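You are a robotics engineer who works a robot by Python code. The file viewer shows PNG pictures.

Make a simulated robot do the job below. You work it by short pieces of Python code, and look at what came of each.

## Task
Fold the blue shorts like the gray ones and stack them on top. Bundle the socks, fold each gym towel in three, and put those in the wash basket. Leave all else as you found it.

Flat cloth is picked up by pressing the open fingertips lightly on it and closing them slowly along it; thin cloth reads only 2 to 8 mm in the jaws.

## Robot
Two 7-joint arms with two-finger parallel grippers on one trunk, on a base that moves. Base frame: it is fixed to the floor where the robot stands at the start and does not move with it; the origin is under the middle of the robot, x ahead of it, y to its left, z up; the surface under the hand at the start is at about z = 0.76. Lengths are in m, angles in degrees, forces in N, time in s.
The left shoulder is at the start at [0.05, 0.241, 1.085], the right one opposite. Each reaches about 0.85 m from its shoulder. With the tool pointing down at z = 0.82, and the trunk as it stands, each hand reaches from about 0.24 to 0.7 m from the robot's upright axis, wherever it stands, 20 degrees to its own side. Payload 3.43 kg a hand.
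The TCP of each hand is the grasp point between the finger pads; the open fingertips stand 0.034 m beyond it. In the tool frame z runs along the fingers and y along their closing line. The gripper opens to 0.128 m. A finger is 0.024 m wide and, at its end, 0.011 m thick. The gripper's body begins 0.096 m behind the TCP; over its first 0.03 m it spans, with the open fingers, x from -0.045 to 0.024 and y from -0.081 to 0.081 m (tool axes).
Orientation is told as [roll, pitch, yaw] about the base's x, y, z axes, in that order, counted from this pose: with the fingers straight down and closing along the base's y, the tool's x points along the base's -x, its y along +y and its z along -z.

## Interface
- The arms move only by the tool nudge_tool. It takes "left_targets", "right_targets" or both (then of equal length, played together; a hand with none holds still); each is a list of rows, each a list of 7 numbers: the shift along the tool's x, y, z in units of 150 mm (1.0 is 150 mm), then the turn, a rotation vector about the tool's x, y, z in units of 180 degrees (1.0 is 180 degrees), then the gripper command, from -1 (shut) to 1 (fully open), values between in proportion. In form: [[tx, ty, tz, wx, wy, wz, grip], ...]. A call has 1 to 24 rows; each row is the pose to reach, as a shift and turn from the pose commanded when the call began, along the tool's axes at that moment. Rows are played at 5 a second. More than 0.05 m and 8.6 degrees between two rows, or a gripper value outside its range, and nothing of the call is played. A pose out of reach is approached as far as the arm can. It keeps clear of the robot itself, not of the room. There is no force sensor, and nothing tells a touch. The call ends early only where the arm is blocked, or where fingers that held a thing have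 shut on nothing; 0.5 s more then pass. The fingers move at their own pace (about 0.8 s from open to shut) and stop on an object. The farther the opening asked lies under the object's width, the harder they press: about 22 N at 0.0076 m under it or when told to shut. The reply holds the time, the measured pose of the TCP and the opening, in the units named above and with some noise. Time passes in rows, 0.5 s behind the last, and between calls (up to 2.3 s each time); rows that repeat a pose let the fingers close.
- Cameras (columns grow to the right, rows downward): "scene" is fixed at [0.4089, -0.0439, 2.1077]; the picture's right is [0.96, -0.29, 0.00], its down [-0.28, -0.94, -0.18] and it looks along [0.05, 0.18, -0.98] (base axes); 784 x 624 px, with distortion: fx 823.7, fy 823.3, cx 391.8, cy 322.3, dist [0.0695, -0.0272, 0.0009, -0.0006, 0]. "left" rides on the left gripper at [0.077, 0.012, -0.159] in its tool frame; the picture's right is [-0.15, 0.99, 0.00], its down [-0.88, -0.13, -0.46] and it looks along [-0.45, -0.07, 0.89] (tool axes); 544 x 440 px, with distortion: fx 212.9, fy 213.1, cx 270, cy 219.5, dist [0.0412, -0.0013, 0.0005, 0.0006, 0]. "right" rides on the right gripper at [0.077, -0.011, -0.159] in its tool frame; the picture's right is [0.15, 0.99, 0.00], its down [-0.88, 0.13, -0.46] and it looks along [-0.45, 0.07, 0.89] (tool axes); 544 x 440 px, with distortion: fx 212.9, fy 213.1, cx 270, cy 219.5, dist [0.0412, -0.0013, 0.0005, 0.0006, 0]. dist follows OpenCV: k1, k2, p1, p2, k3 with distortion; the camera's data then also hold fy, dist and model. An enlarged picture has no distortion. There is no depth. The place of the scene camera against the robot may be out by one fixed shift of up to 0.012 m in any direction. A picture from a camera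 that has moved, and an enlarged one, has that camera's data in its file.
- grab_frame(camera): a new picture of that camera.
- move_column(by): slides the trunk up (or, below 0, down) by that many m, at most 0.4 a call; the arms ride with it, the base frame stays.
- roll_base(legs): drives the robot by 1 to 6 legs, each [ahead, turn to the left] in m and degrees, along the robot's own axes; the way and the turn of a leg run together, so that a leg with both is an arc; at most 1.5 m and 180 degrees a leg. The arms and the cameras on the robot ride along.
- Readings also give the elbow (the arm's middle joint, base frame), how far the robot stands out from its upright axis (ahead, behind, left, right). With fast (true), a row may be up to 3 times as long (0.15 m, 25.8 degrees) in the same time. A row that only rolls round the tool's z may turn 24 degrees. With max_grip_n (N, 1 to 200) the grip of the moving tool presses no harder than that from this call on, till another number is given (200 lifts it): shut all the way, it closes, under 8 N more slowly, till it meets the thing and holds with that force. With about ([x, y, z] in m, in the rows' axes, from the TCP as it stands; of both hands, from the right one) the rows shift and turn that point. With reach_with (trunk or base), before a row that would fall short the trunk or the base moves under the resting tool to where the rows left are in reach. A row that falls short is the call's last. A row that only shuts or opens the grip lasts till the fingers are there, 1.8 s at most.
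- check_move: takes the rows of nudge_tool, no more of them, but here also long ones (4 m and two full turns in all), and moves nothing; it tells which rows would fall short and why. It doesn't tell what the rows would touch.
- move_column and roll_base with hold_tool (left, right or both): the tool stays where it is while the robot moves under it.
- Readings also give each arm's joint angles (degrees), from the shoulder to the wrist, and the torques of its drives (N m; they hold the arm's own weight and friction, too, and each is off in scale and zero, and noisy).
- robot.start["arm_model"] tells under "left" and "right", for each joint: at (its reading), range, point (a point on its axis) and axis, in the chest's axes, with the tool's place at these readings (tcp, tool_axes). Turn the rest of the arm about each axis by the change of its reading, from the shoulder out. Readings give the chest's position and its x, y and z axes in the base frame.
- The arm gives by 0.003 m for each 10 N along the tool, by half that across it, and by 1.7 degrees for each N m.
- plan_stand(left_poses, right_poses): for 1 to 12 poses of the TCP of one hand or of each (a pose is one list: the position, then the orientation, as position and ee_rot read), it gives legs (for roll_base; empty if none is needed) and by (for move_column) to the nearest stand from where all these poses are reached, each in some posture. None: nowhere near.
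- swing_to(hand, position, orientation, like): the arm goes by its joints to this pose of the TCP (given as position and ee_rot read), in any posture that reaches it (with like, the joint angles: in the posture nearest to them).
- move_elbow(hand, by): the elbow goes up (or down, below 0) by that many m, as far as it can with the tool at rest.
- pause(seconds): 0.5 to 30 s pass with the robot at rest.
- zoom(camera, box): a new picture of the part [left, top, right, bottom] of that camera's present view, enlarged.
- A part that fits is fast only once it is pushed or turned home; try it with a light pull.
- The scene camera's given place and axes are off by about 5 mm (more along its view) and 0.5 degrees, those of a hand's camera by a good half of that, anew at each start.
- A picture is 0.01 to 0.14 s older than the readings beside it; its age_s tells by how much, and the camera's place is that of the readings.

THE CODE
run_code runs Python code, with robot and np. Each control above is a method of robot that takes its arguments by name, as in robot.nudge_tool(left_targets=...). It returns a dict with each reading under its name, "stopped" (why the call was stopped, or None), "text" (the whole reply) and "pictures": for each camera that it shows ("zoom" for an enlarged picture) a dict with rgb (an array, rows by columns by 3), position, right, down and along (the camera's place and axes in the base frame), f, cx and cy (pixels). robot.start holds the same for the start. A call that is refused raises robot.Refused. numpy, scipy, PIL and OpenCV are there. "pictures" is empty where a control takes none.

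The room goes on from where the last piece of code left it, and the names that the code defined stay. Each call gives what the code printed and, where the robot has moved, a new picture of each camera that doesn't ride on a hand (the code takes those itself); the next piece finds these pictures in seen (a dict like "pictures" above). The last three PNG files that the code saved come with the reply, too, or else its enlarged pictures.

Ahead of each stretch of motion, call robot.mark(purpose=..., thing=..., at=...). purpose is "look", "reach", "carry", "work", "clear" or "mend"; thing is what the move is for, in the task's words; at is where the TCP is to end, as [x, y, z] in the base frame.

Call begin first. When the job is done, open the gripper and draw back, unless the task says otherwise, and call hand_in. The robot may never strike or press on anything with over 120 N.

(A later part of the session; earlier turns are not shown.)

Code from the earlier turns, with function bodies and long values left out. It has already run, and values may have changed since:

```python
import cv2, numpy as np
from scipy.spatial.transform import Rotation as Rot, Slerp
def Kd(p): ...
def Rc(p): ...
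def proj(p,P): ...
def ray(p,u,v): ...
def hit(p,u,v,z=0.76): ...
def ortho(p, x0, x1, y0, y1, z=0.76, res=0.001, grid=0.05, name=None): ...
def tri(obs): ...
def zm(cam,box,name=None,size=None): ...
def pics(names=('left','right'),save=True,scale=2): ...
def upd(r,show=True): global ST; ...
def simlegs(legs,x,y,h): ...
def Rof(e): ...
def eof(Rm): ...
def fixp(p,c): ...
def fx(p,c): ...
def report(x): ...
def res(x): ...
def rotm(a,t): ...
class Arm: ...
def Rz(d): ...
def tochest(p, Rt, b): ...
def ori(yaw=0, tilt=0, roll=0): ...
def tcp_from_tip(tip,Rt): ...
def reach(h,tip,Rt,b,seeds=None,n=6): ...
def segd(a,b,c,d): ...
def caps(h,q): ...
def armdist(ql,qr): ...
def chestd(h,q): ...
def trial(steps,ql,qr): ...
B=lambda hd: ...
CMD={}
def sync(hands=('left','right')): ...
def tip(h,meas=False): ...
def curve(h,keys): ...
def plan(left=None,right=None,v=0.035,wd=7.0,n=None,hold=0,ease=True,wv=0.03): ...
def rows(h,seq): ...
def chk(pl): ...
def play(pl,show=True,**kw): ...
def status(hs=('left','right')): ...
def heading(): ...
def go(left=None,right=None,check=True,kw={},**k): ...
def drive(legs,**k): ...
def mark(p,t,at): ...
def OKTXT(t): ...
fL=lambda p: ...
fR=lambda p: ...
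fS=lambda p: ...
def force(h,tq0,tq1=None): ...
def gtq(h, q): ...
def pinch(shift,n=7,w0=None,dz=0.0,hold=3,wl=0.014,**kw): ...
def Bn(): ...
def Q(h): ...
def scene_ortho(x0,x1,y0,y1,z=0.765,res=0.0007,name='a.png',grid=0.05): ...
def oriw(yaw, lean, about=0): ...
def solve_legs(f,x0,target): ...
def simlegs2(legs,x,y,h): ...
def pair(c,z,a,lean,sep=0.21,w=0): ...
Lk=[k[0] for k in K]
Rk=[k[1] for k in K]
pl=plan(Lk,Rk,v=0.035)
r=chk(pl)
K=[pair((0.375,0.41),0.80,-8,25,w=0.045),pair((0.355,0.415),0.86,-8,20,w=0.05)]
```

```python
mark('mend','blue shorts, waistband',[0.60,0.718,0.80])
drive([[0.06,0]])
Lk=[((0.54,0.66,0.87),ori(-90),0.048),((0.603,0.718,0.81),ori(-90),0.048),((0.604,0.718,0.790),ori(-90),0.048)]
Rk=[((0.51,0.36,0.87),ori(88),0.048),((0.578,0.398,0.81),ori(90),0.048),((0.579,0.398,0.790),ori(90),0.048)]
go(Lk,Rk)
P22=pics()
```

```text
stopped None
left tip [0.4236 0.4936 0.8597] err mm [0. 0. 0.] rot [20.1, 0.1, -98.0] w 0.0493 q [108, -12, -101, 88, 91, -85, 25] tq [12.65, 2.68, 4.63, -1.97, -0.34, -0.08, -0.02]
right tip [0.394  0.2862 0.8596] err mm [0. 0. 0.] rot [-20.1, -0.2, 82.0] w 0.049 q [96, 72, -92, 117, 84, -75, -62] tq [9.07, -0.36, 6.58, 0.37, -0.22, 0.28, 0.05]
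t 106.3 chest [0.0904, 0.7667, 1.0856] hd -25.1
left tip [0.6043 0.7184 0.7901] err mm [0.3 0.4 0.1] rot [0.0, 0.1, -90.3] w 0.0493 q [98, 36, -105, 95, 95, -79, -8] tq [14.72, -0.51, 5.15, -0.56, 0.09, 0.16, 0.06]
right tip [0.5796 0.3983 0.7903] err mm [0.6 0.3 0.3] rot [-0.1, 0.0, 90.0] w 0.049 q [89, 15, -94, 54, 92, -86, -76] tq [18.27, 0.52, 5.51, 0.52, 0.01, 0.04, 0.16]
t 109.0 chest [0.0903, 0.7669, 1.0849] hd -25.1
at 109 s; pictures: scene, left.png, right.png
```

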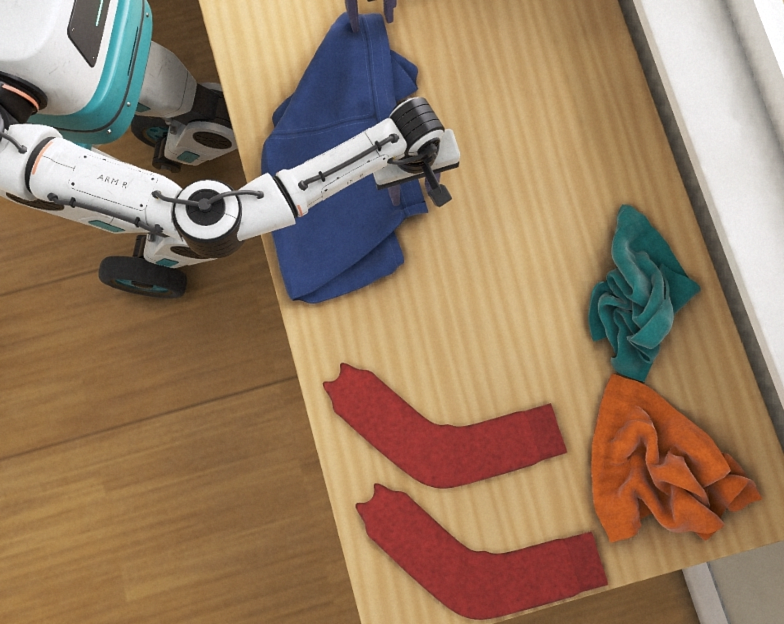

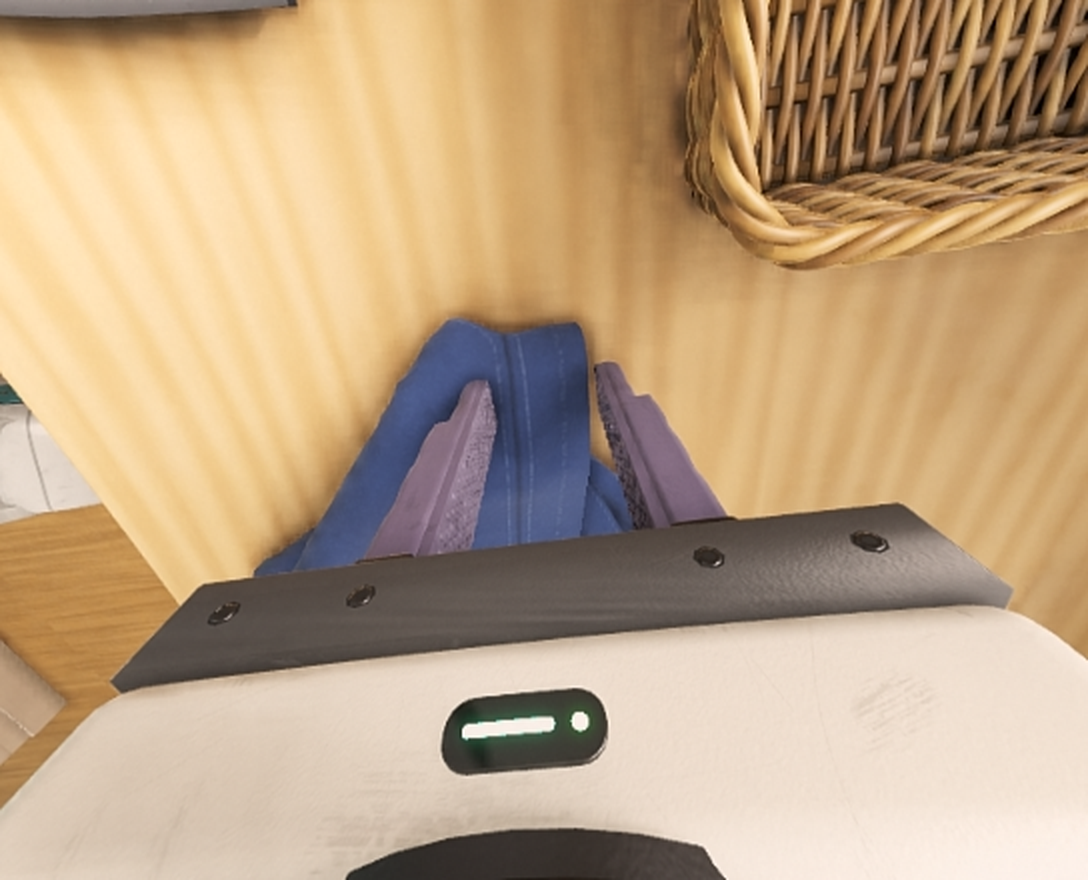

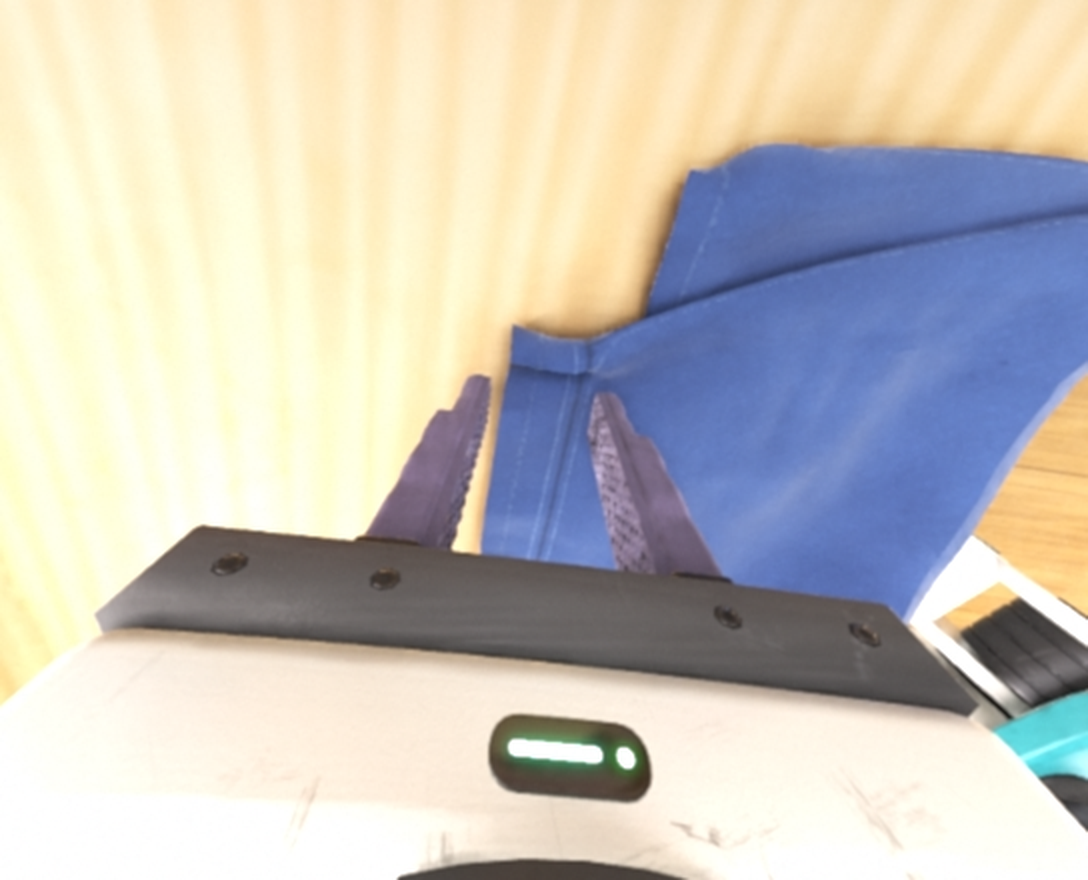

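```python
go([((0.604,0.718,0.762),)],[((0.577,0.400,0.760),)],v=0.012,hold=1)
pinch({'left':(-0.014,0,0),'right':(-0.014,0,0)},n=6,wl=0.016,max_grip_n=10)
zm('left',(170,110,390,270),'a.png',1.6); zm('right',(170,110,390,270),'b.png',1.6);
```

```text
left tip [0.6038 0.7172 0.7675] err mm [-0.2 -0.8  5.5] rot [-0.8, -0.2, -90.4] w 0.0488 q [94, 36, -105, 93, 94, -77, -9] tq [10.15, -0.26, 2.62, -0.48, -0.53, 0.63, 0.11]
right tip [0.5768 0.3998 0.7628] err mm [-0.2 -0.2  2.8] rot [-0.1, 0.0, 89.9] w 0.046 q [87, 15, -96, 54, 91, -83, -75] tq [14.51, 0.25, 4.34, 1.0, 0.03, 0.06, 0.13]
t 110.7 chest [0.0894, 0.7671, 1.0877] hd -25.1
left tip [0.5889 0.7172 0.7677] err mm [-1.1 -0.8  5.7] rot [-0.3, -0.1, -90.1] w 0.0139 q [95, 37, -105, 97, 93, -77, -5] tq [9.59, -0.49, 2.98, -1.21, -0.68, 0.27, 0.05]
right tip [0.5623 0.4005 0.7628] err mm [-0.7  0.5  2.8] rot [0.1, -0.1, 90.2] w 0.0095 q [87, 18, -96, 60, 91, -83, -73] tq [15.51, 0.52, 4.97, 0.48, -0.26, 0.38, 0.13]
t 113.0 chest [0.0891, 0.7672, 1.0876] hd -25.1
at 114 s; pictures: scene, a.png, b.png
```

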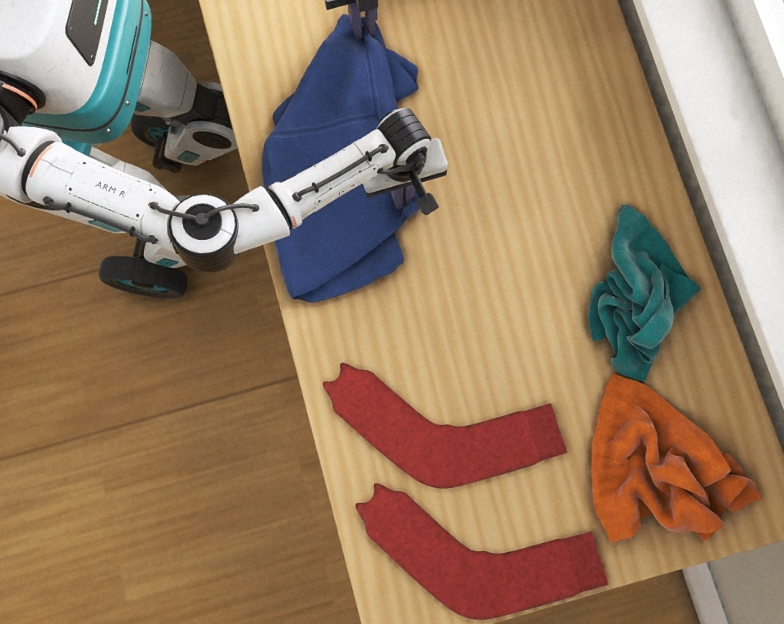

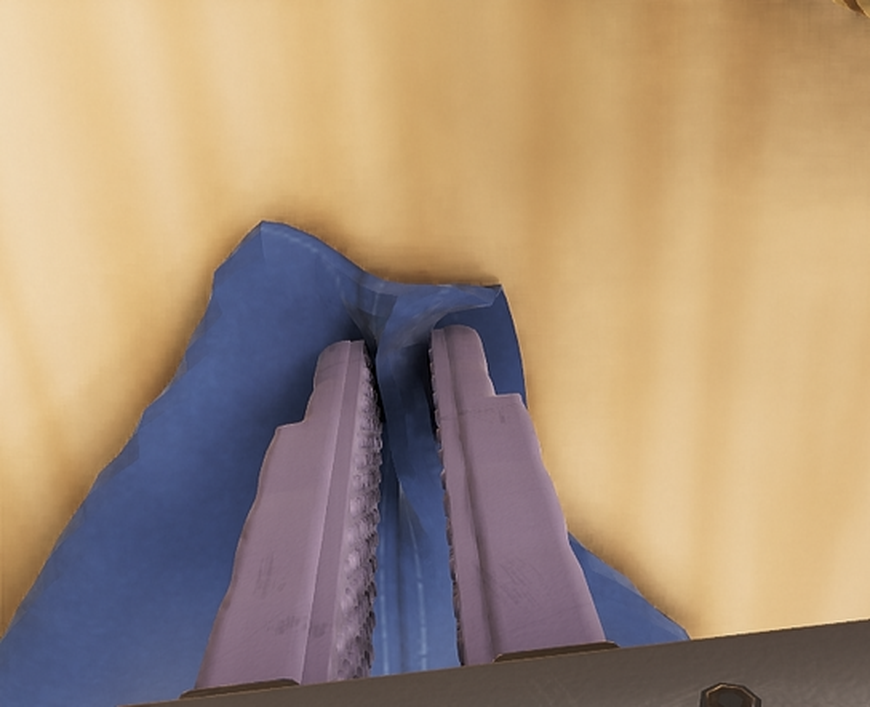

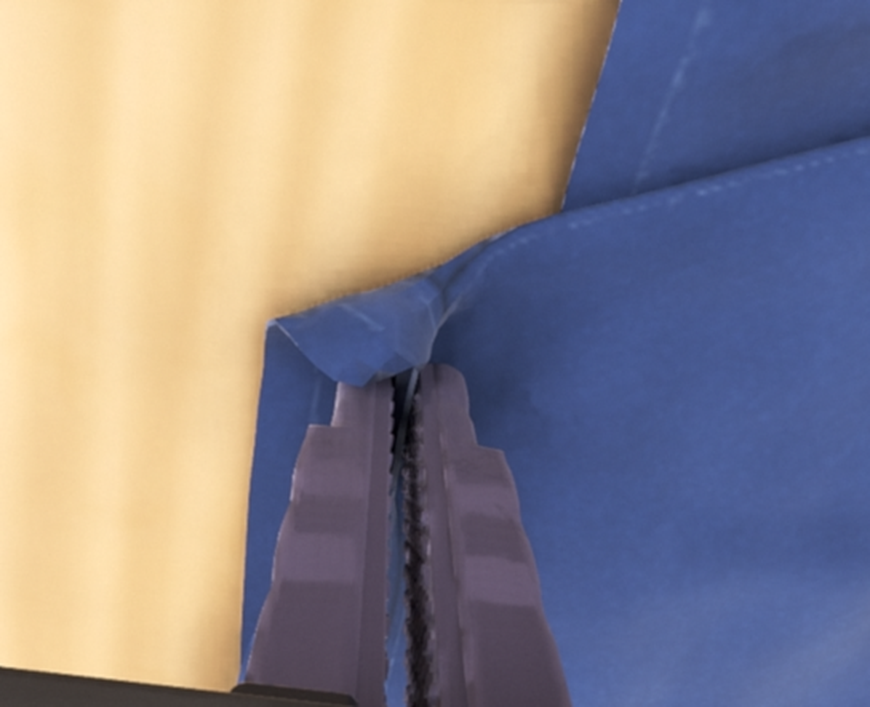

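```python
sep=np.linalg.norm((tip('left')-tip('right'))[:2]); print(sep)
K=[pair((0.58,0.555),0.88,-7,8,sep),pair((0.60,0.53),1.05,-13,30,sep+.004),pair((0.63,0.50),1.19,-18,46,sep+.008),pair((0.68,0.47),1.28,-20,56,sep+.008)]
Lk=[k[0] for k in K];Rk=[k[1] for k in K]
trial([(Bn(),l[:2],r[:2]) for l,r in zip(Lk,Rk)],Q('left'),Q('right'))
mark('mend','blue shorts',[0.71,0.63,1.30])
go(Lk,Rk,v=0.035,kw=dict(max_grip_n=18))
P23=pics()
```

```text
0.3191441680494882
hd -25.1 L [0.6  0.71 0.88] [ 107   38 -100  103   95  -86   -8] 0.0 R [0.56 0.4  0.88] [ 97  26 -91  74  92 -87 -60] 0.0 (np.float64(0.229), 'bar', 'bar') (np.float64(0.217), 'fore') (np.float64(0.23), 'fore') span 0.319
hd -25.1 L [0.64 0.69 1.05] [123  35 -94 102  90 -93 -12] 0.0 R [0.56 0.37 1.05] [111  36 -83  89  87 -87 -48] 0.0 (np.float64(0.233), 'bar', 'bar') (np.float64(0.175), 'fore') (np.float64(0.225), 'fore') span 0.323
hd -25.1 L [0.68 0.66 1.19] [132  29 -92  89  84 -91 -25] 0.0 R [0.58 0.34 1.19] [121  36 -80  84  81 -86 -48] 0.0 (np.float64(0.237), 'bar', 'bar') (np.float64(0.159), 'fore') (np.float64(0.208), 'fore') span 0.327
hd -25.1 L [0.74 0.62 1.28] [134  22 -92  71  79 -84 -37] 0.0 R [0.62 0.32 1.28] [125  28 -80  67  76 -80 -55] 0.0 (np.float64(0.237), 'bar', 'bar') (np.float64(0.158), 'fore') (np.float64(0.199), 'fore') span 0.327
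left tip [0.7363 0.6231 1.2802] err mm [ 0.4 -0.6  0.2] rot [56.2, 0.1, -110.3] w 0.0106 q [133, 22, -90, 71, 77, -84, -37] tq [13.94, 1.76, 3.82, -3.43, -1.37, 0.51, 0.0]
right tip [0.6238 0.3165 1.2807] err mm [-0.3  0.2  0.7] rot [-56.2, 0.1, 70.1] w 0.003 q [125, 28, -80, 67, 76, -80, -55] tq [14.1, 0.76, 5.38, -1.52, -1.21, 0.76, 0.14]
t 117.8 chest [0.0905, 0.7666, 1.0859] hd -25.1
at 118 s; pictures: scene, left.png, right.png
```

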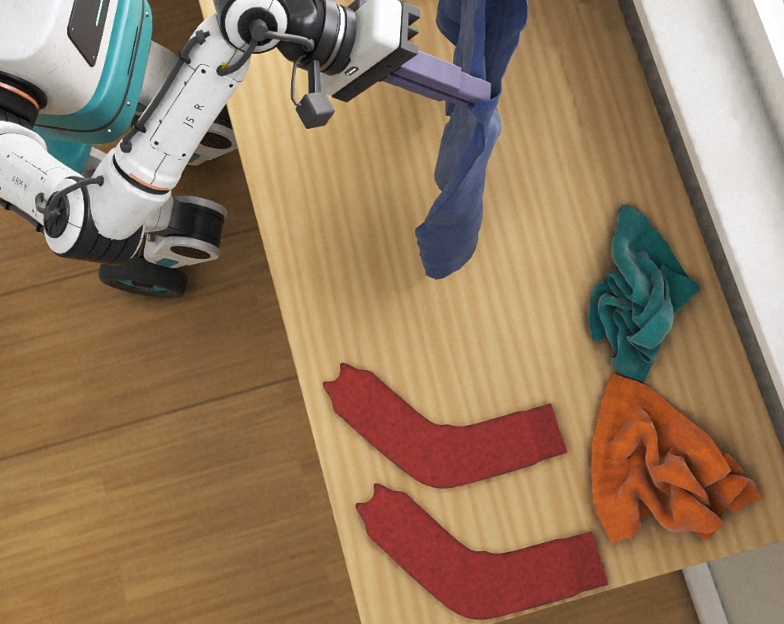

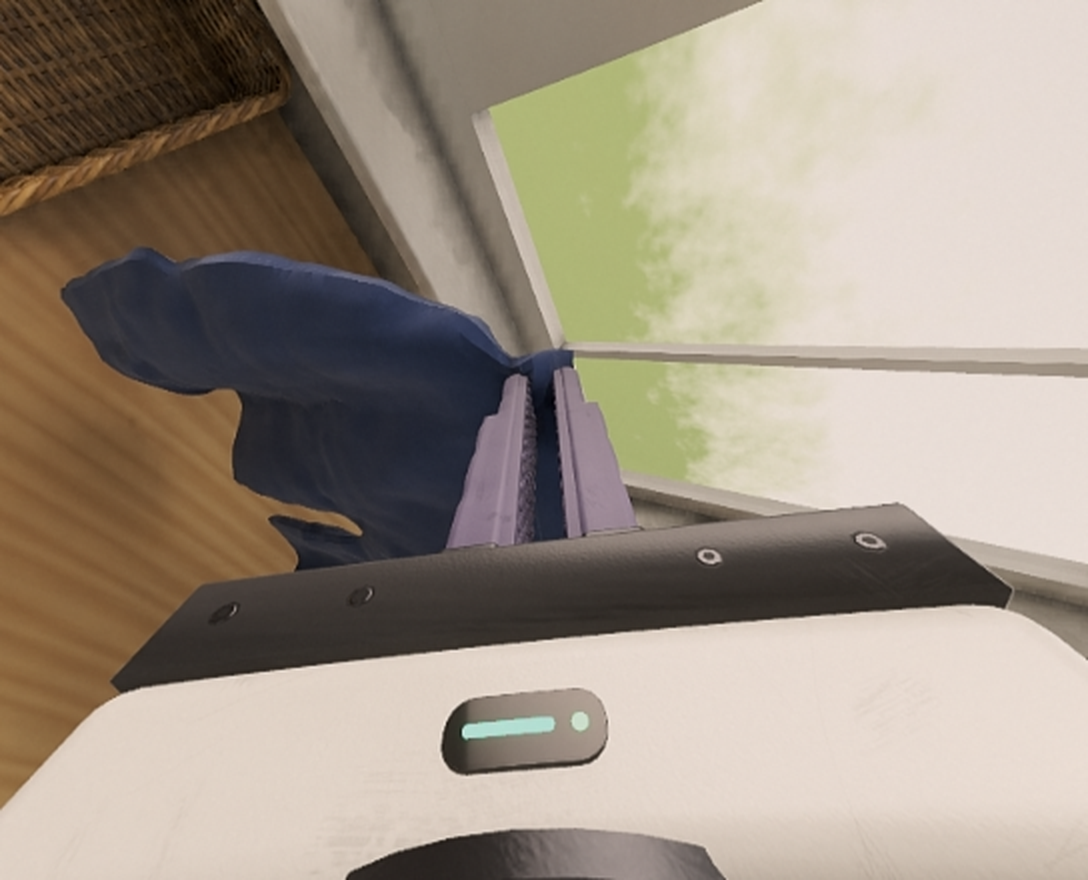

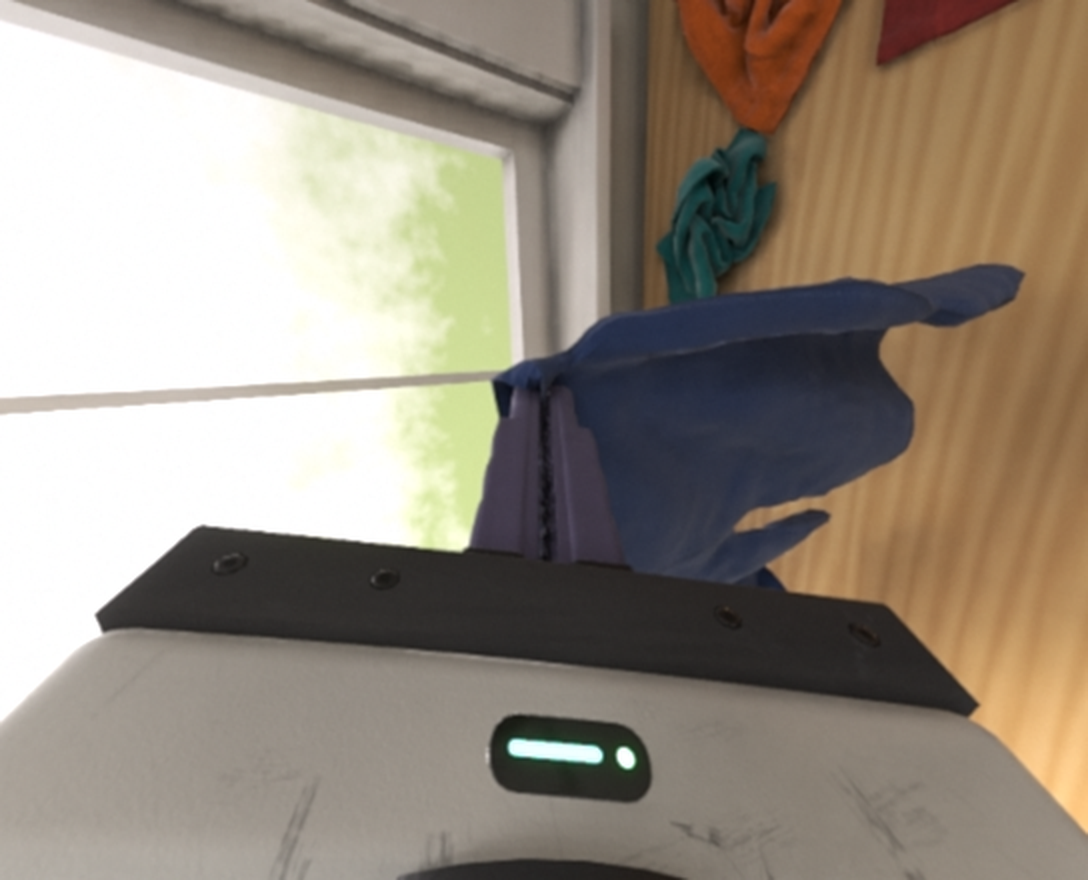

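```python
legs=solve_legs(lambda x:[[-0.12,x[0]],[x[1],0],[0,x[2]]],[-68,.33,88],np.array([0.02,0.50,-6]));print(legs)
b=Bn()
for l in range(1,4): print(simlegs2(legs[:l],*b[:3]))
def pairh(c,z,a,lean,sep=0.327,w=0): return pair(c,z,a,lean,sep,w)
b1=(0.02,0.50,-6,1.085); b2=(-0.24,0.527,-6,1.085)
st=[(b1,)+tuple(k[:2] for k in pairh((0.745,0.445),1.24,-4,58)),(b1,)+tuple(k[:2] for k in pairh((0.50,0.465),0.98,-3,58)),
    (b2,)+tuple(k[:2] for k in pairh((0.50,0.465),0.98,-3,58)),(b2,)+tuple(k[:2] for k in pairh((0.29,0.48),0.785,-1,72))]
ql,qr=trial(st,Q('left'),Q('right'))
def rollz(Rt,d): return Rt@Rot.from_euler('z',d,degrees=True).as_matrix()
st=[]
for th,ln,yw in [(45,76,-3),(90,80,-5),(135,76,-8),(180,72,-10)]:
    t=np.radians(th); st.append((b2,((0.29,0.48+0.16*np.cos(t),0.785+0.14*np.sin(t)),rollz(oriw(-90+yw,ln,yw),th)),((0.27,0.10,0.85),oriw(90,72,0))))
trial(st,ql,qr);
```

```text
[[-0.12, -66.66], [0.3633, 0.0], [0.0, 85.76]]
[ 3.11590218e-02  8.63170645e-01 -9.17600000e+01]
[ 2.00010019e-02  5.00042034e-01 -9.17600000e+01]
[ 0.020001    0.50004203 -6.        ]
hd -6 L [0.76 0.61 1.24] [125  25 -92  65  74 -72 -46] 0.0 R [0.73 0.28 1.24] [120  19 -84  59  70 -73 -50] 0.0 (np.float64(0.237), 'bar', 'bar') (np.float64(0.194), 'fore') (np.float64(0.187), 'fore') span 0.327
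hd -6 L [0.51 0.63 0.98] [ 132   42 -117  141   57  -81   18] 0.022 R [0.49 0.3  0.98] [106  47 -94 141  46 -89   3] 0.009 (np.float64(0.215), 'fore', 'fore') (np.float64(0.081), 'fore') (np.float64(0.086), 'fore') span 0.327
hd -6 L [0.51 0.63 0.98] [ 116   29 -121   89   52  -51   -5] 0.0 R [0.49 0.3  0.98] [ 99  31 -97  84  47 -56 -24] 0.0 (np.float64(0.237), 'bar', 'bar') (np.float64(0.222), 'fore') (np.float64(0.237), 'fore') span 0.327
hd -6 L [0.29 0.64 0.78] [  84   31 -134  125   -8  -98   39] 0.0 R [0.29 0.32 0.78] [  66   46 -111  122  -22  -76   17] 0.0 (np.float64(0.237), 'bar', 'bar') (np.float64(0.077), 'fore') (np.float64(0.106), 'fore') span 0.327
hd -6 L [0.29 0.59 0.88] [ 105   17 -136  133   11 -103    2] 0.0 R [0.27 0.1  0.85] [  73   88 -105  122  -27  -31   21] 0.0 (np.float64(0.333), 'fore', 'up') (np.float64(0.074), 'fore') (np.float64(0.236), 'fore') span 0.495
hd -6 L [0.29 0.48 0.92] [ 114   -7 -131  120   30  -99  -36] 0.0 R [0.27 0.1  0.85] [  73   88 -105  122  -27  -31   21] 0.0 (np.float64(0.251), 'fore', 'up') (np.float64(0.081), 'fore') (np.float64(0.236), 'fore') span 0.388
hd -6 L [0.29 0.37 0.88] [ 106  -20 -128   98   34  -91  -89] 0.0 R [0.27 0.1  0.85] [  73   88 -105  122  -27  -31   21] 0.0 (np.float64(0.169), 'cam', 'bar') (np.float64(0.097), 'fore') (np.float64(0.236), 'fore') span 0.27
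hd -6 L [0.29 0.32 0.78] [  81  -20 -124   79   16  -88 -147] 0.0 R [0.27 0.1  0.85] [  73   88 -105  122  -27  -31   21] 0.0 (np.float64(0.104), 'cam', 'bar') (np.float64(0.108), 'fore') (np.float64(0.236), 'fore') span 0.23
at 118 s; pictures: none, as the robot has not moved
```

```python
legs=solve_legs(lambda x:[[-0.12,x[0]],[x[1],0],[0,x[2]]],[-68,.33,88],np.array([0.025,0.48,-10]));print(legs)
mark('mend','blue shorts',[0.68,0.51,1.30])
drive(legs)
P24=pics()
```

```text
[[-0.12, -65.68], [0.3829, 0.0], [0.0, 80.78]]
stopped None
left tip [0.6898 0.5058 1.2798] err mm [0. 0. 0.] rot [56.0, 0.2, -94.7] w 0.0105 q [133, 22, -90, 70, 77, -85, -37] tq [14.45, 0.86, 3.46, -3.69, -1.35, 0.37, 0.01]
right tip [0.6621 0.1806 1.2801] err mm [0. 0. 0.] rot [-56.1, -0.3, 85.1] w 0.003 q [125, 28, -80, 67, 76, -80, -55] tq [14.72, 1.0, 5.51, -1.17, -0.89, 0.74, 0.05]
t 127.3 chest [0.0295, 0.4761, 1.0859] hd -10.0
at 128 s; pictures: scene, left.png, right.png
```

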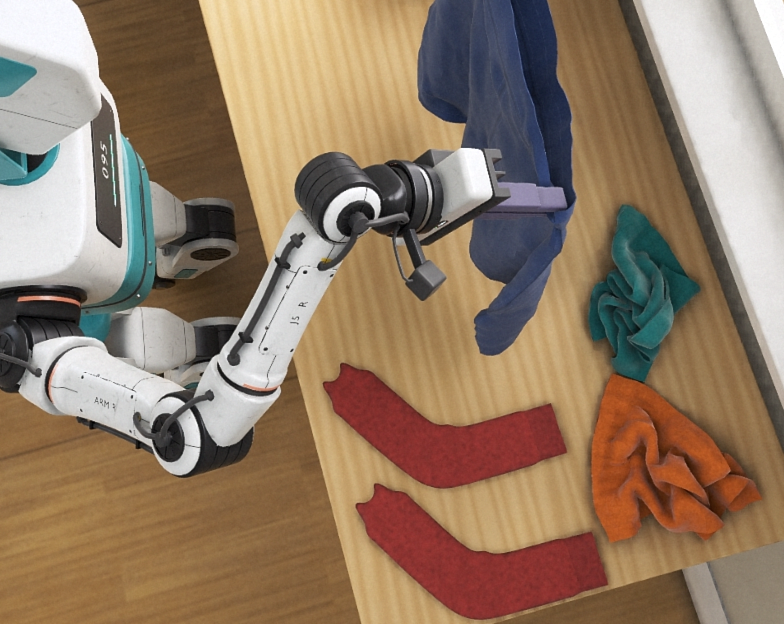

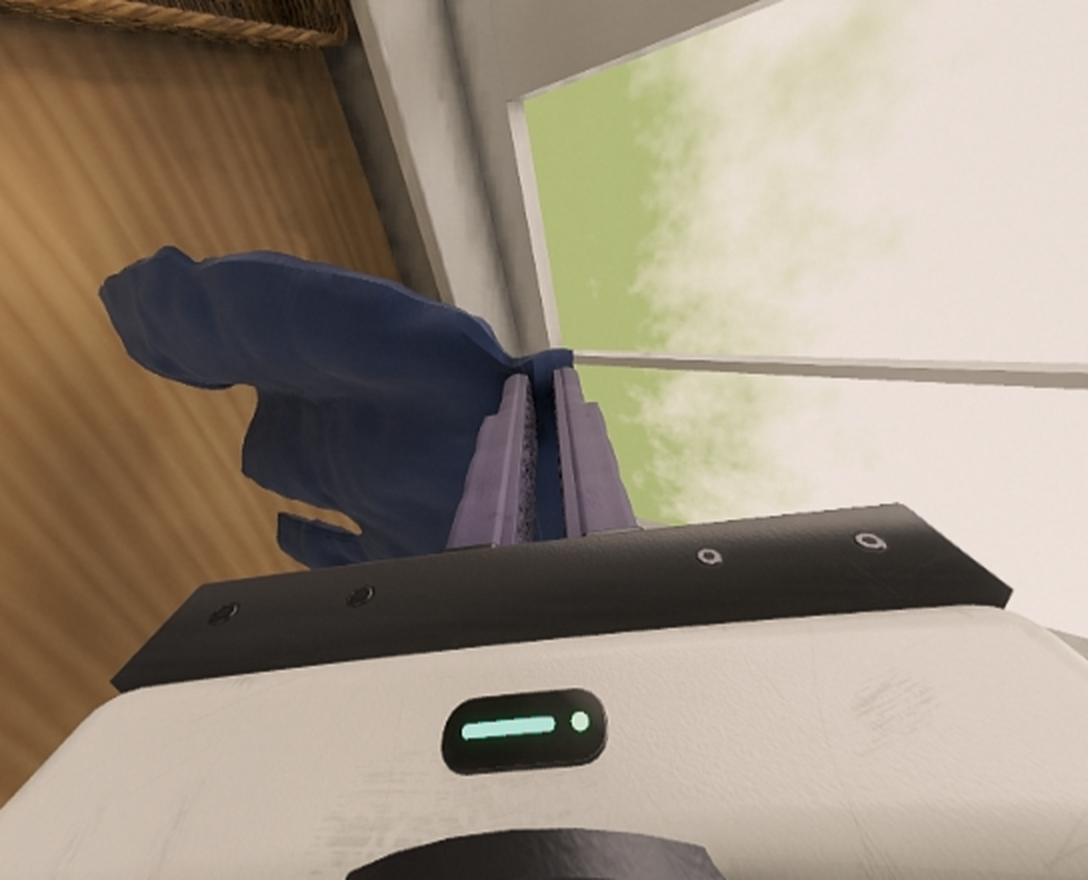

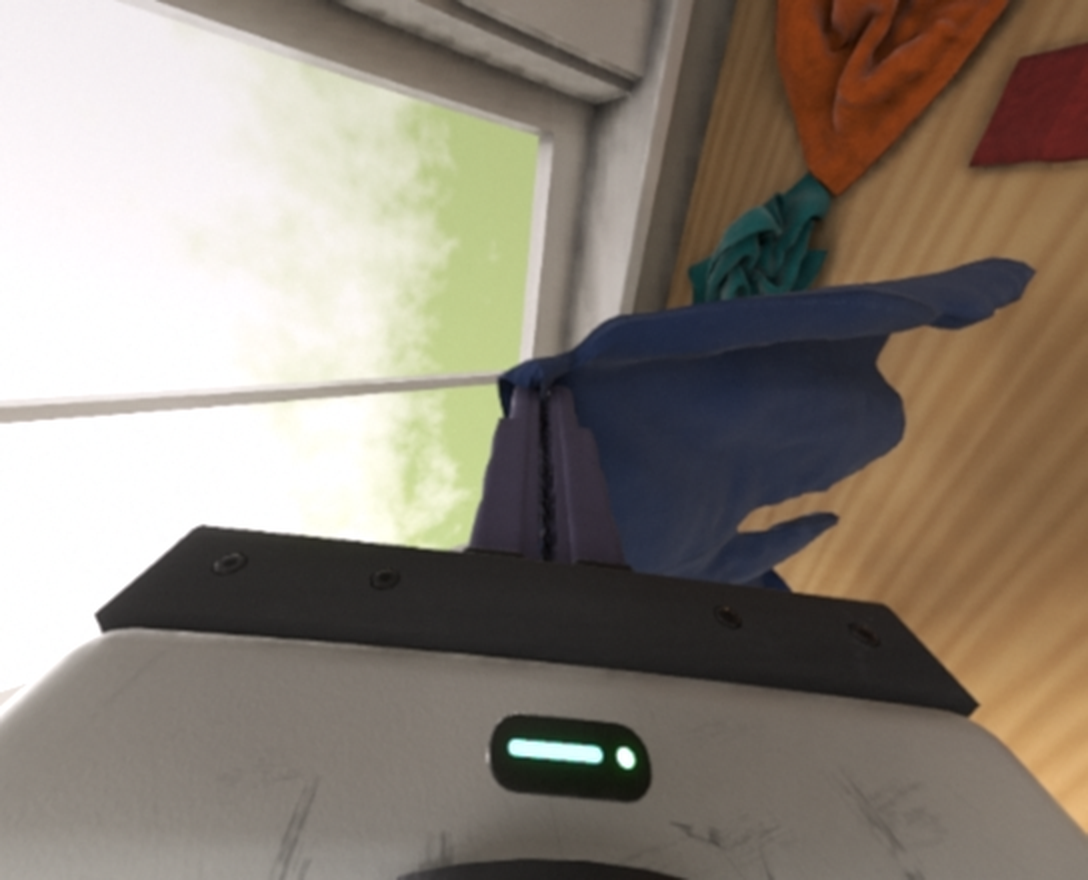

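```python
def gop(K,**k): return go([x[0] for x in K],[x[1] for x in K],**k)
mark('mend','blue shorts',[0.54,0.62,1.07])
gop([pairh((0.765,0.435),1.255,-3,60),pairh((0.68,0.445),1.16,-3,56),pairh((0.565,0.455),1.05,-2,52)],v=0.03)
drive([[-0.28,0]],hold_tool='both')
mark('mend','blue shorts',[0.26,0.63,0.795])
gop([pairh((0.43,0.465),0.915,-2,60),pairh((0.335,0.47),0.82,-1,68),pairh((0.292,0.472),0.780,-1,72)],v=0.03)
scene_ortho(0.15,0.9,0.05,0.85,z=0.77,res=0.0008); P25=pics()
```

```text
left tip [0.5699 0.6185 1.05  ] err mm [-0.8  0.1 -0. ] rot [52.2, 0.0, -92.1] w 0.0103 q [124, 57, -97, 133, 67, -87, -7] tq [9.56, -1.73, 4.7, -3.42, -1.0, -0.31, -0.01]
right tip [0.5592 0.2918 1.0499] err mm [-0.   0.2 -0.1] rot [-52.2, -0.1, 87.8] w 0.003 q [112, 37, -88, 119, 62, -82, -13] tq [12.96, 0.58, 6.7, -2.51, -1.05, -0.36, 0.02]
t 131.8 chest [0.0294, 0.4764, 1.0852] hd -10.0
stopped None
left tip [0.5698 0.6205 1.0491] err mm [0. 0. 0.] rot [52.1, 0.0, -91.9] w 0.0103 q [108, 26, -98, 62, 66, -61, -39] tq [18.11, 0.06, 4.58, -2.4, -1.02, 0.48, -0.01]
right tip [0.5597 0.2946 1.0496] err mm [0. 0. 0.] rot [-52.2, 0.0, 88.0] w 0.003 q [101, 3, -85, 30, 71, -54, -66] tq [19.87, 2.09, 3.97, 0.09, -0.66, 0.73, -0.04]
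t 138.2 chest [-0.2466, 0.5245, 1.0857] hd -9.8
left tip [0.2947 0.6348 0.7804] err mm [-0.2 -0.7  0.4] rot [72.3, -0.1, -91.1] w 0.0103 q [73, 40, -123, 125, -16, -97, 30] tq [10.77, 1.58, 3.88, 2.53, -0.64, -0.71, -0.05]
right tip [0.2884 0.3092 0.78  ] err mm [-0.7  0.6 -0. ] rot [-72.0, 0.1, 88.9] w 0.003 q [63, 42, -106, 117, -22, -71, 14] tq [11.43, 2.66, 5.87, 3.34, -0.78, -0.57, 0.09]
t 141.9 chest [-0.2469, 0.5245, 1.0865] hd -9.8
at 142 s; pictures: scene, a.png, left.png, right.png
```

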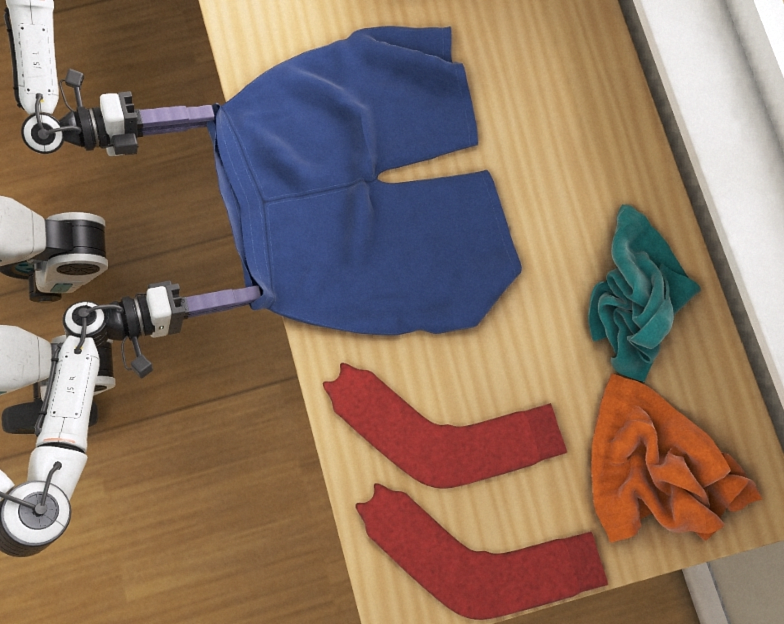

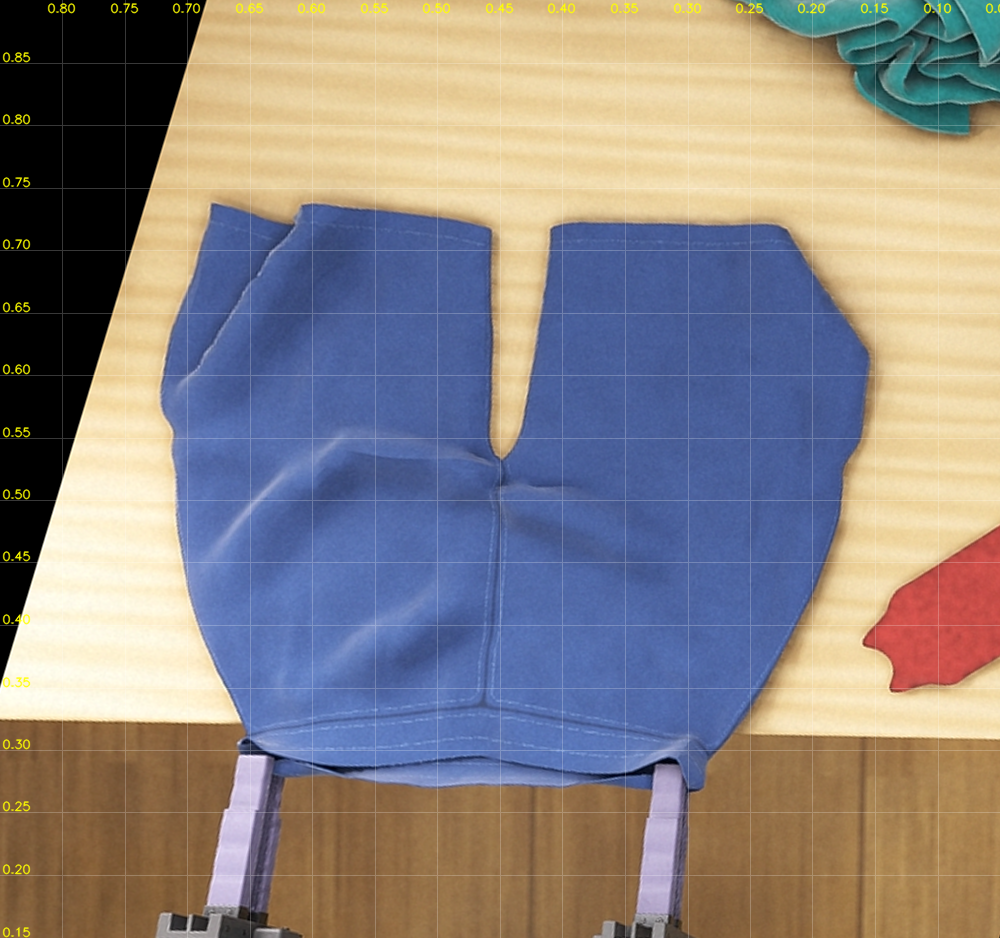

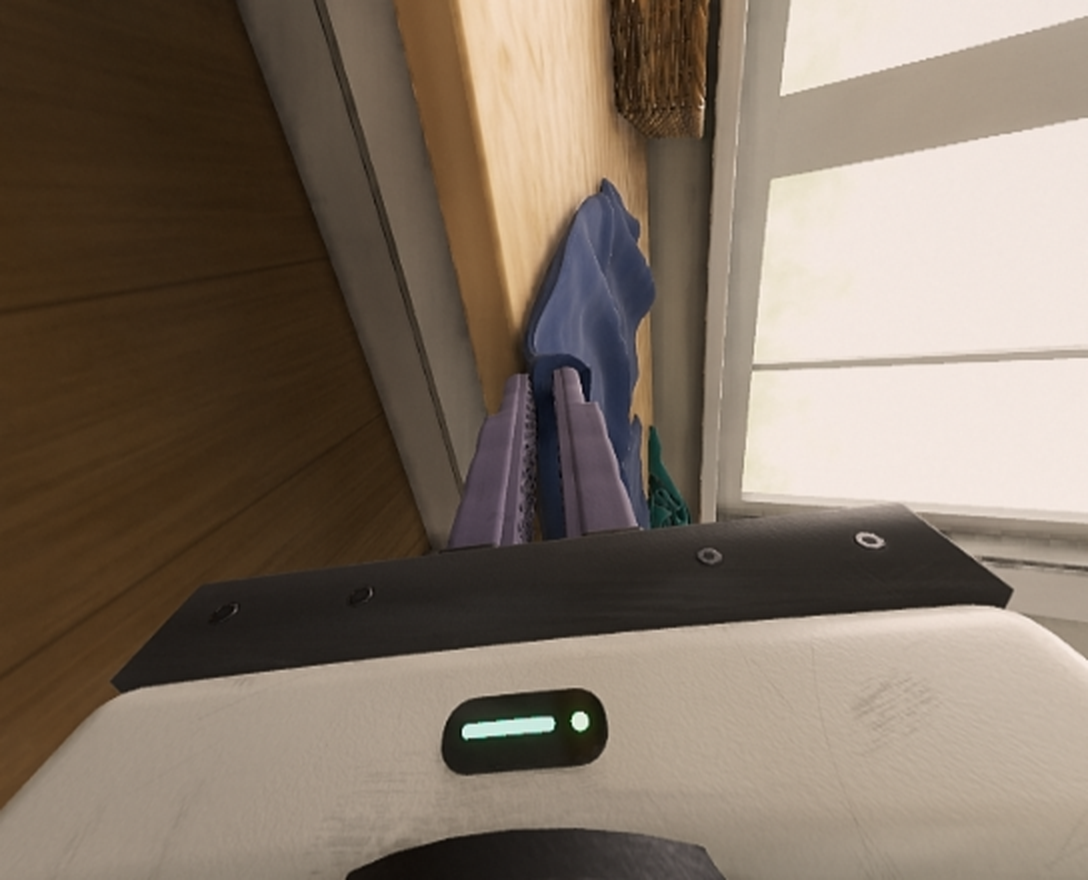

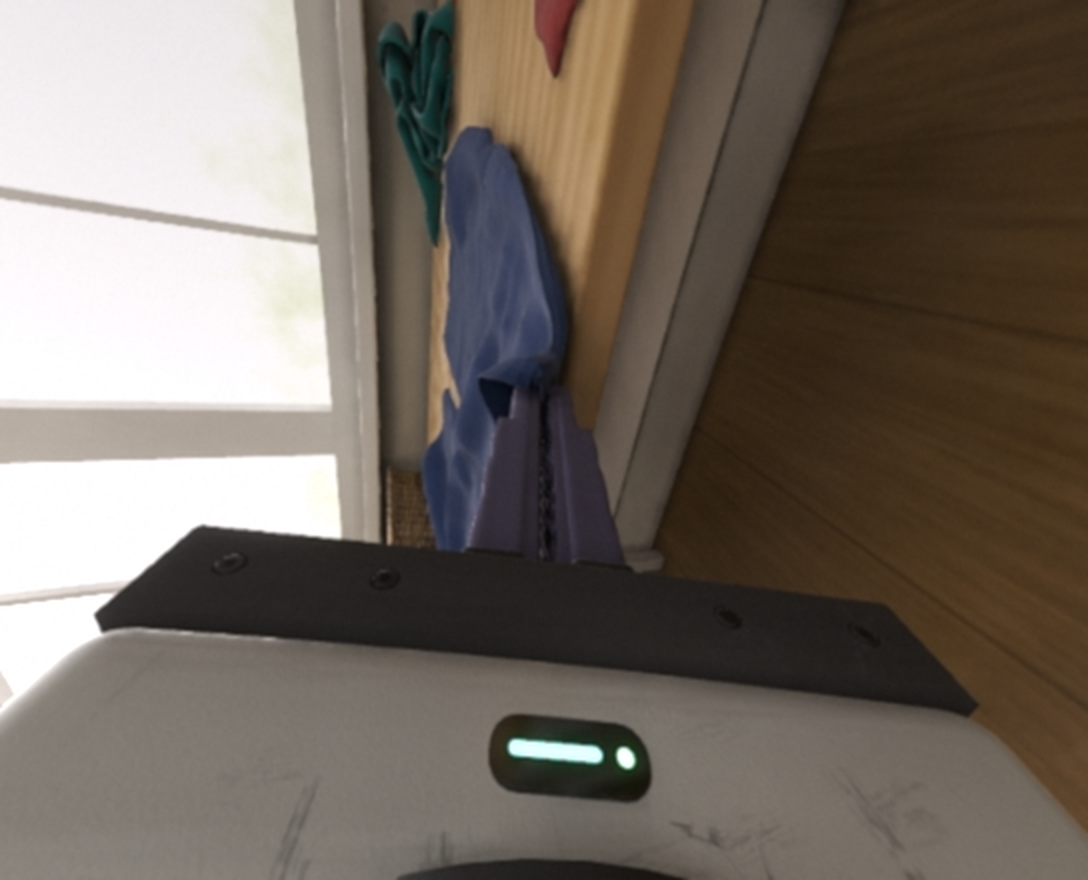

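```python
Rr=CMD['right'][1]; tr=tip('right')
mark('clear','blue shorts',[0.19,0.30,0.80])
go(right=[(tr,Rr,0.016),(tr-0.065*Rr[:,2]+[0,0,-0.012],Rr,0.02)],v=0.02,wv=0.02,kw=dict(max_grip_n=200))
Lk=[];Rk=[]
for i,(th,ln,yw) in enumerate([(30,75,-2),(60,78,-4),(90,80,-6),(120,78,-9),(150,75,-12),(180,73,-14)]):
    t=np.radians(th); f=min(1,(i+1)/4)
    Lk.append(((0.293,0.467+0.168*np.cos(t),0.782+0.145*np.sin(t)+0.008*th/180),rollz(oriw(-90+yw,ln,yw),th),0))
    Rk.append(((0.225-0.005*f,0.31-0.21*f,0.79),oriw(90,76,0),0.02+0.06*f))
trial([(Bn(),l[:2],r[:2]) for l,r in zip(Lk,Rk)],Q('left'),Q('right'))
pl=plan(Lk,Rk,wd=8.2,v=0.035); chk(pl)
scene_ortho(0.15,0.9,0.05,0.85,z=0.77,res=0.0008);
```

```text
right tip [0.2265 0.3095 0.788 ] err mm [-0.8 -0.1 -0. ] rot [-71.9, 0.1, 89.0] w 0.0191 q [60, 47, -109, 128, -27, -78, 13] tq [9.14, 1.58, 5.13, 4.05, -0.9, -0.39, 0.05]
t 144.1 chest [-0.247, 0.5246, 1.0863] hd -9.8
hd -9.8 L [0.29 0.61 0.86] [  88   35 -127  133   -5 -104    2] 0.0 R [0.22 0.26 0.79] [  60   58 -112  127  -38  -69   20] 0.0 (np.float64(0.253), 'bar', 'bar') (np.float64(0.074), 'fore') (np.float64(0.083), 'fore') span 0.368
hd -9.8 L [0.29 0.55 0.91] [  99   21 -126  131    9 -107  -23] 0.0 R [0.22 0.2  0.79] [  62   67 -112  126  -42  -60   26] 0.0 (np.float64(0.234), 'bar', 'bar') (np.float64(0.08), 'fore') (np.float64(0.12), 'fore') span 0.373
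hd -9.8 L [0.29 0.47 0.93] [ 105    4 -125  121   21 -105  -48] 0.0 R [0.22 0.15 0.79] [  63   75 -112  122  -48  -50   33] 0.0 (np.float64(0.202), 'bar', 'bar') (np.float64(0.092), 'fore') (np.float64(0.164), 'fore') span 0.352
hd -9.8 L [0.29 0.38 0.91] [ 108  -10 -126  106   30  -95  -75] 0.0 R [0.22 0.1  0.79] [  64   80 -111  117  -55  -42   43] 0.0 (np.float64(0.185), 'bar', 'bar') (np.float64(0.107), 'fore') (np.float64(0.211), 'fore') span 0.317
hd -9.8 L [0.29 0.32 0.86] [ 102  -20 -130   92   32  -86 -105] 0.0 R [0.22 0.1  0.79] [  64   80 -111  117  -55  -42   43] 0.0 (np.float64(0.132), 'cam', 'bar') (np.float64(0.121), 'fore') (np.float64(0.211), 'fore') span 0.244
hd -9.8 L [0.29 0.3  0.79] [  87  -20 -131   81   21  -84 -141] 0.0 R [0.22 0.1  0.79] [  64   80 -111  117  -55  -42   43] 0.0 (np.float64(0.097), 'cam', 'bar') (np.float64(0.128), 'fore') (np.float64(0.211), 'fore') span 0.212
24 rows: left hand would fall short: row 23 (row 23: the arm would meet the robot's body; short by 0.011 m and 233.0 degrees; the last pose is in reach with the trunk moved by -0.1 m; with reach_with the robot looks for a place from which the rows are in reach)
at 145 s; pictures: scene, a.png
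```

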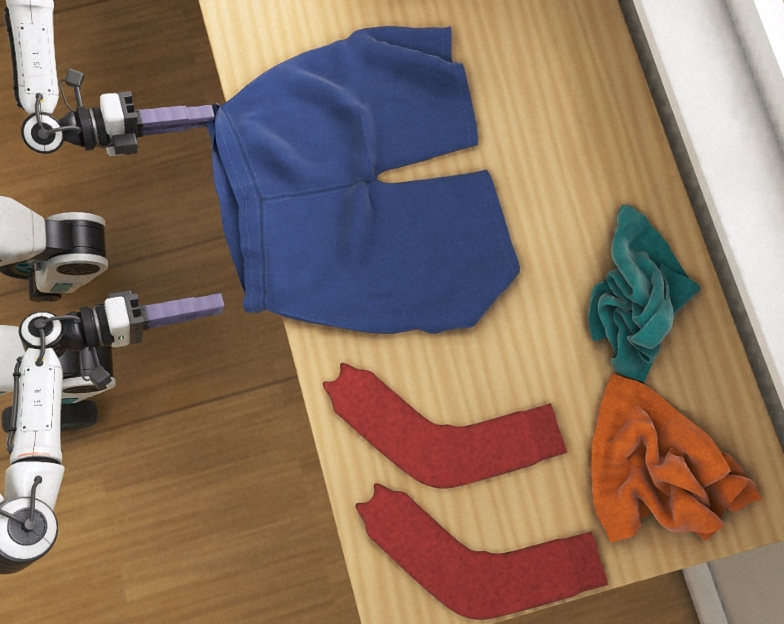

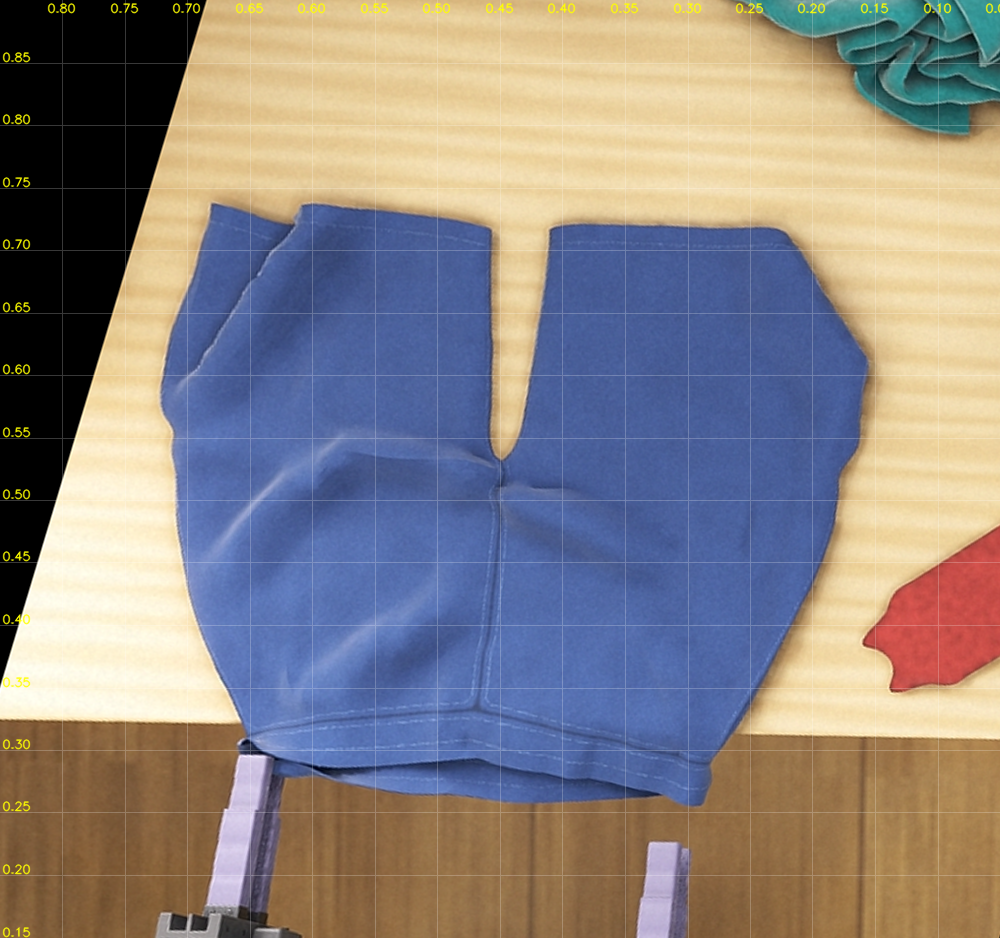

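```python
def mk(yend,th_end=180):
    Lk=[];Rk=[]
    for i,(th,ln) in enumerate([(30,75),(60,78),(90,80),(120,78),(150,75),(180,73)]):
        t=np.radians(th); f=min(1,(i+1)/4); yw=yend*th/180
        Lk.append(((0.293-0.014*th/180,0.469+0.166*np.cos(t),0.782+0.14*np.sin(t)+0.008*th/180),rollz(oriw(-90+yw,ln,yw),th*th_end/180),0))
        Rk.append(((0.225-0.005*f,0.31-0.21*f,0.79),oriw(90,76,0),0.02+0.06*f))
    return plan(Lk,Rk,wd=8.2,v=0.035)
for ye,te in [(-20,170),(-26,170),(-26,160),(-32,160)]:
    pl=mk(ye,te); print(ye,te,end=' '); ok=OKTXT(chk(pl)['text'])
    if ok: break
if ok:
    mark('work','blue shorts',[0.25,0.315,0.80]); play(pl)
    scene_ortho(0.15,0.9,0.05,0.85,z=0.77,res=0.0008); P26=pics()
```

```text
-20 170 23 rows: every row is in reach
left tip [0.2786 0.3033 0.7912] err mm [-0.4  0.3  1.2] rot [-72.9, 9.9, 72.7] w 0.0032 q [82, -11, -124, 89, 8, -85, -138] tq [13.1, -0.44, 4.37, 0.16, -0.76, -0.52, 0.01]
right tip [0.2195 0.1003 0.7901] err mm [-0.5  0.3  0.1] rot [-76.1, -0.1, 90.0] w 0.0801 q [64, 81, -112, 118, -55, -42, 43] tq [6.89, 5.11, 5.44, 2.22, -0.5, -0.92, 0.03]
t 149.7 chest [-0.2471, 0.5247, 1.0846] hd -9.8
at 150 s; pictures: scene, a.png, left.png, right.png
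```

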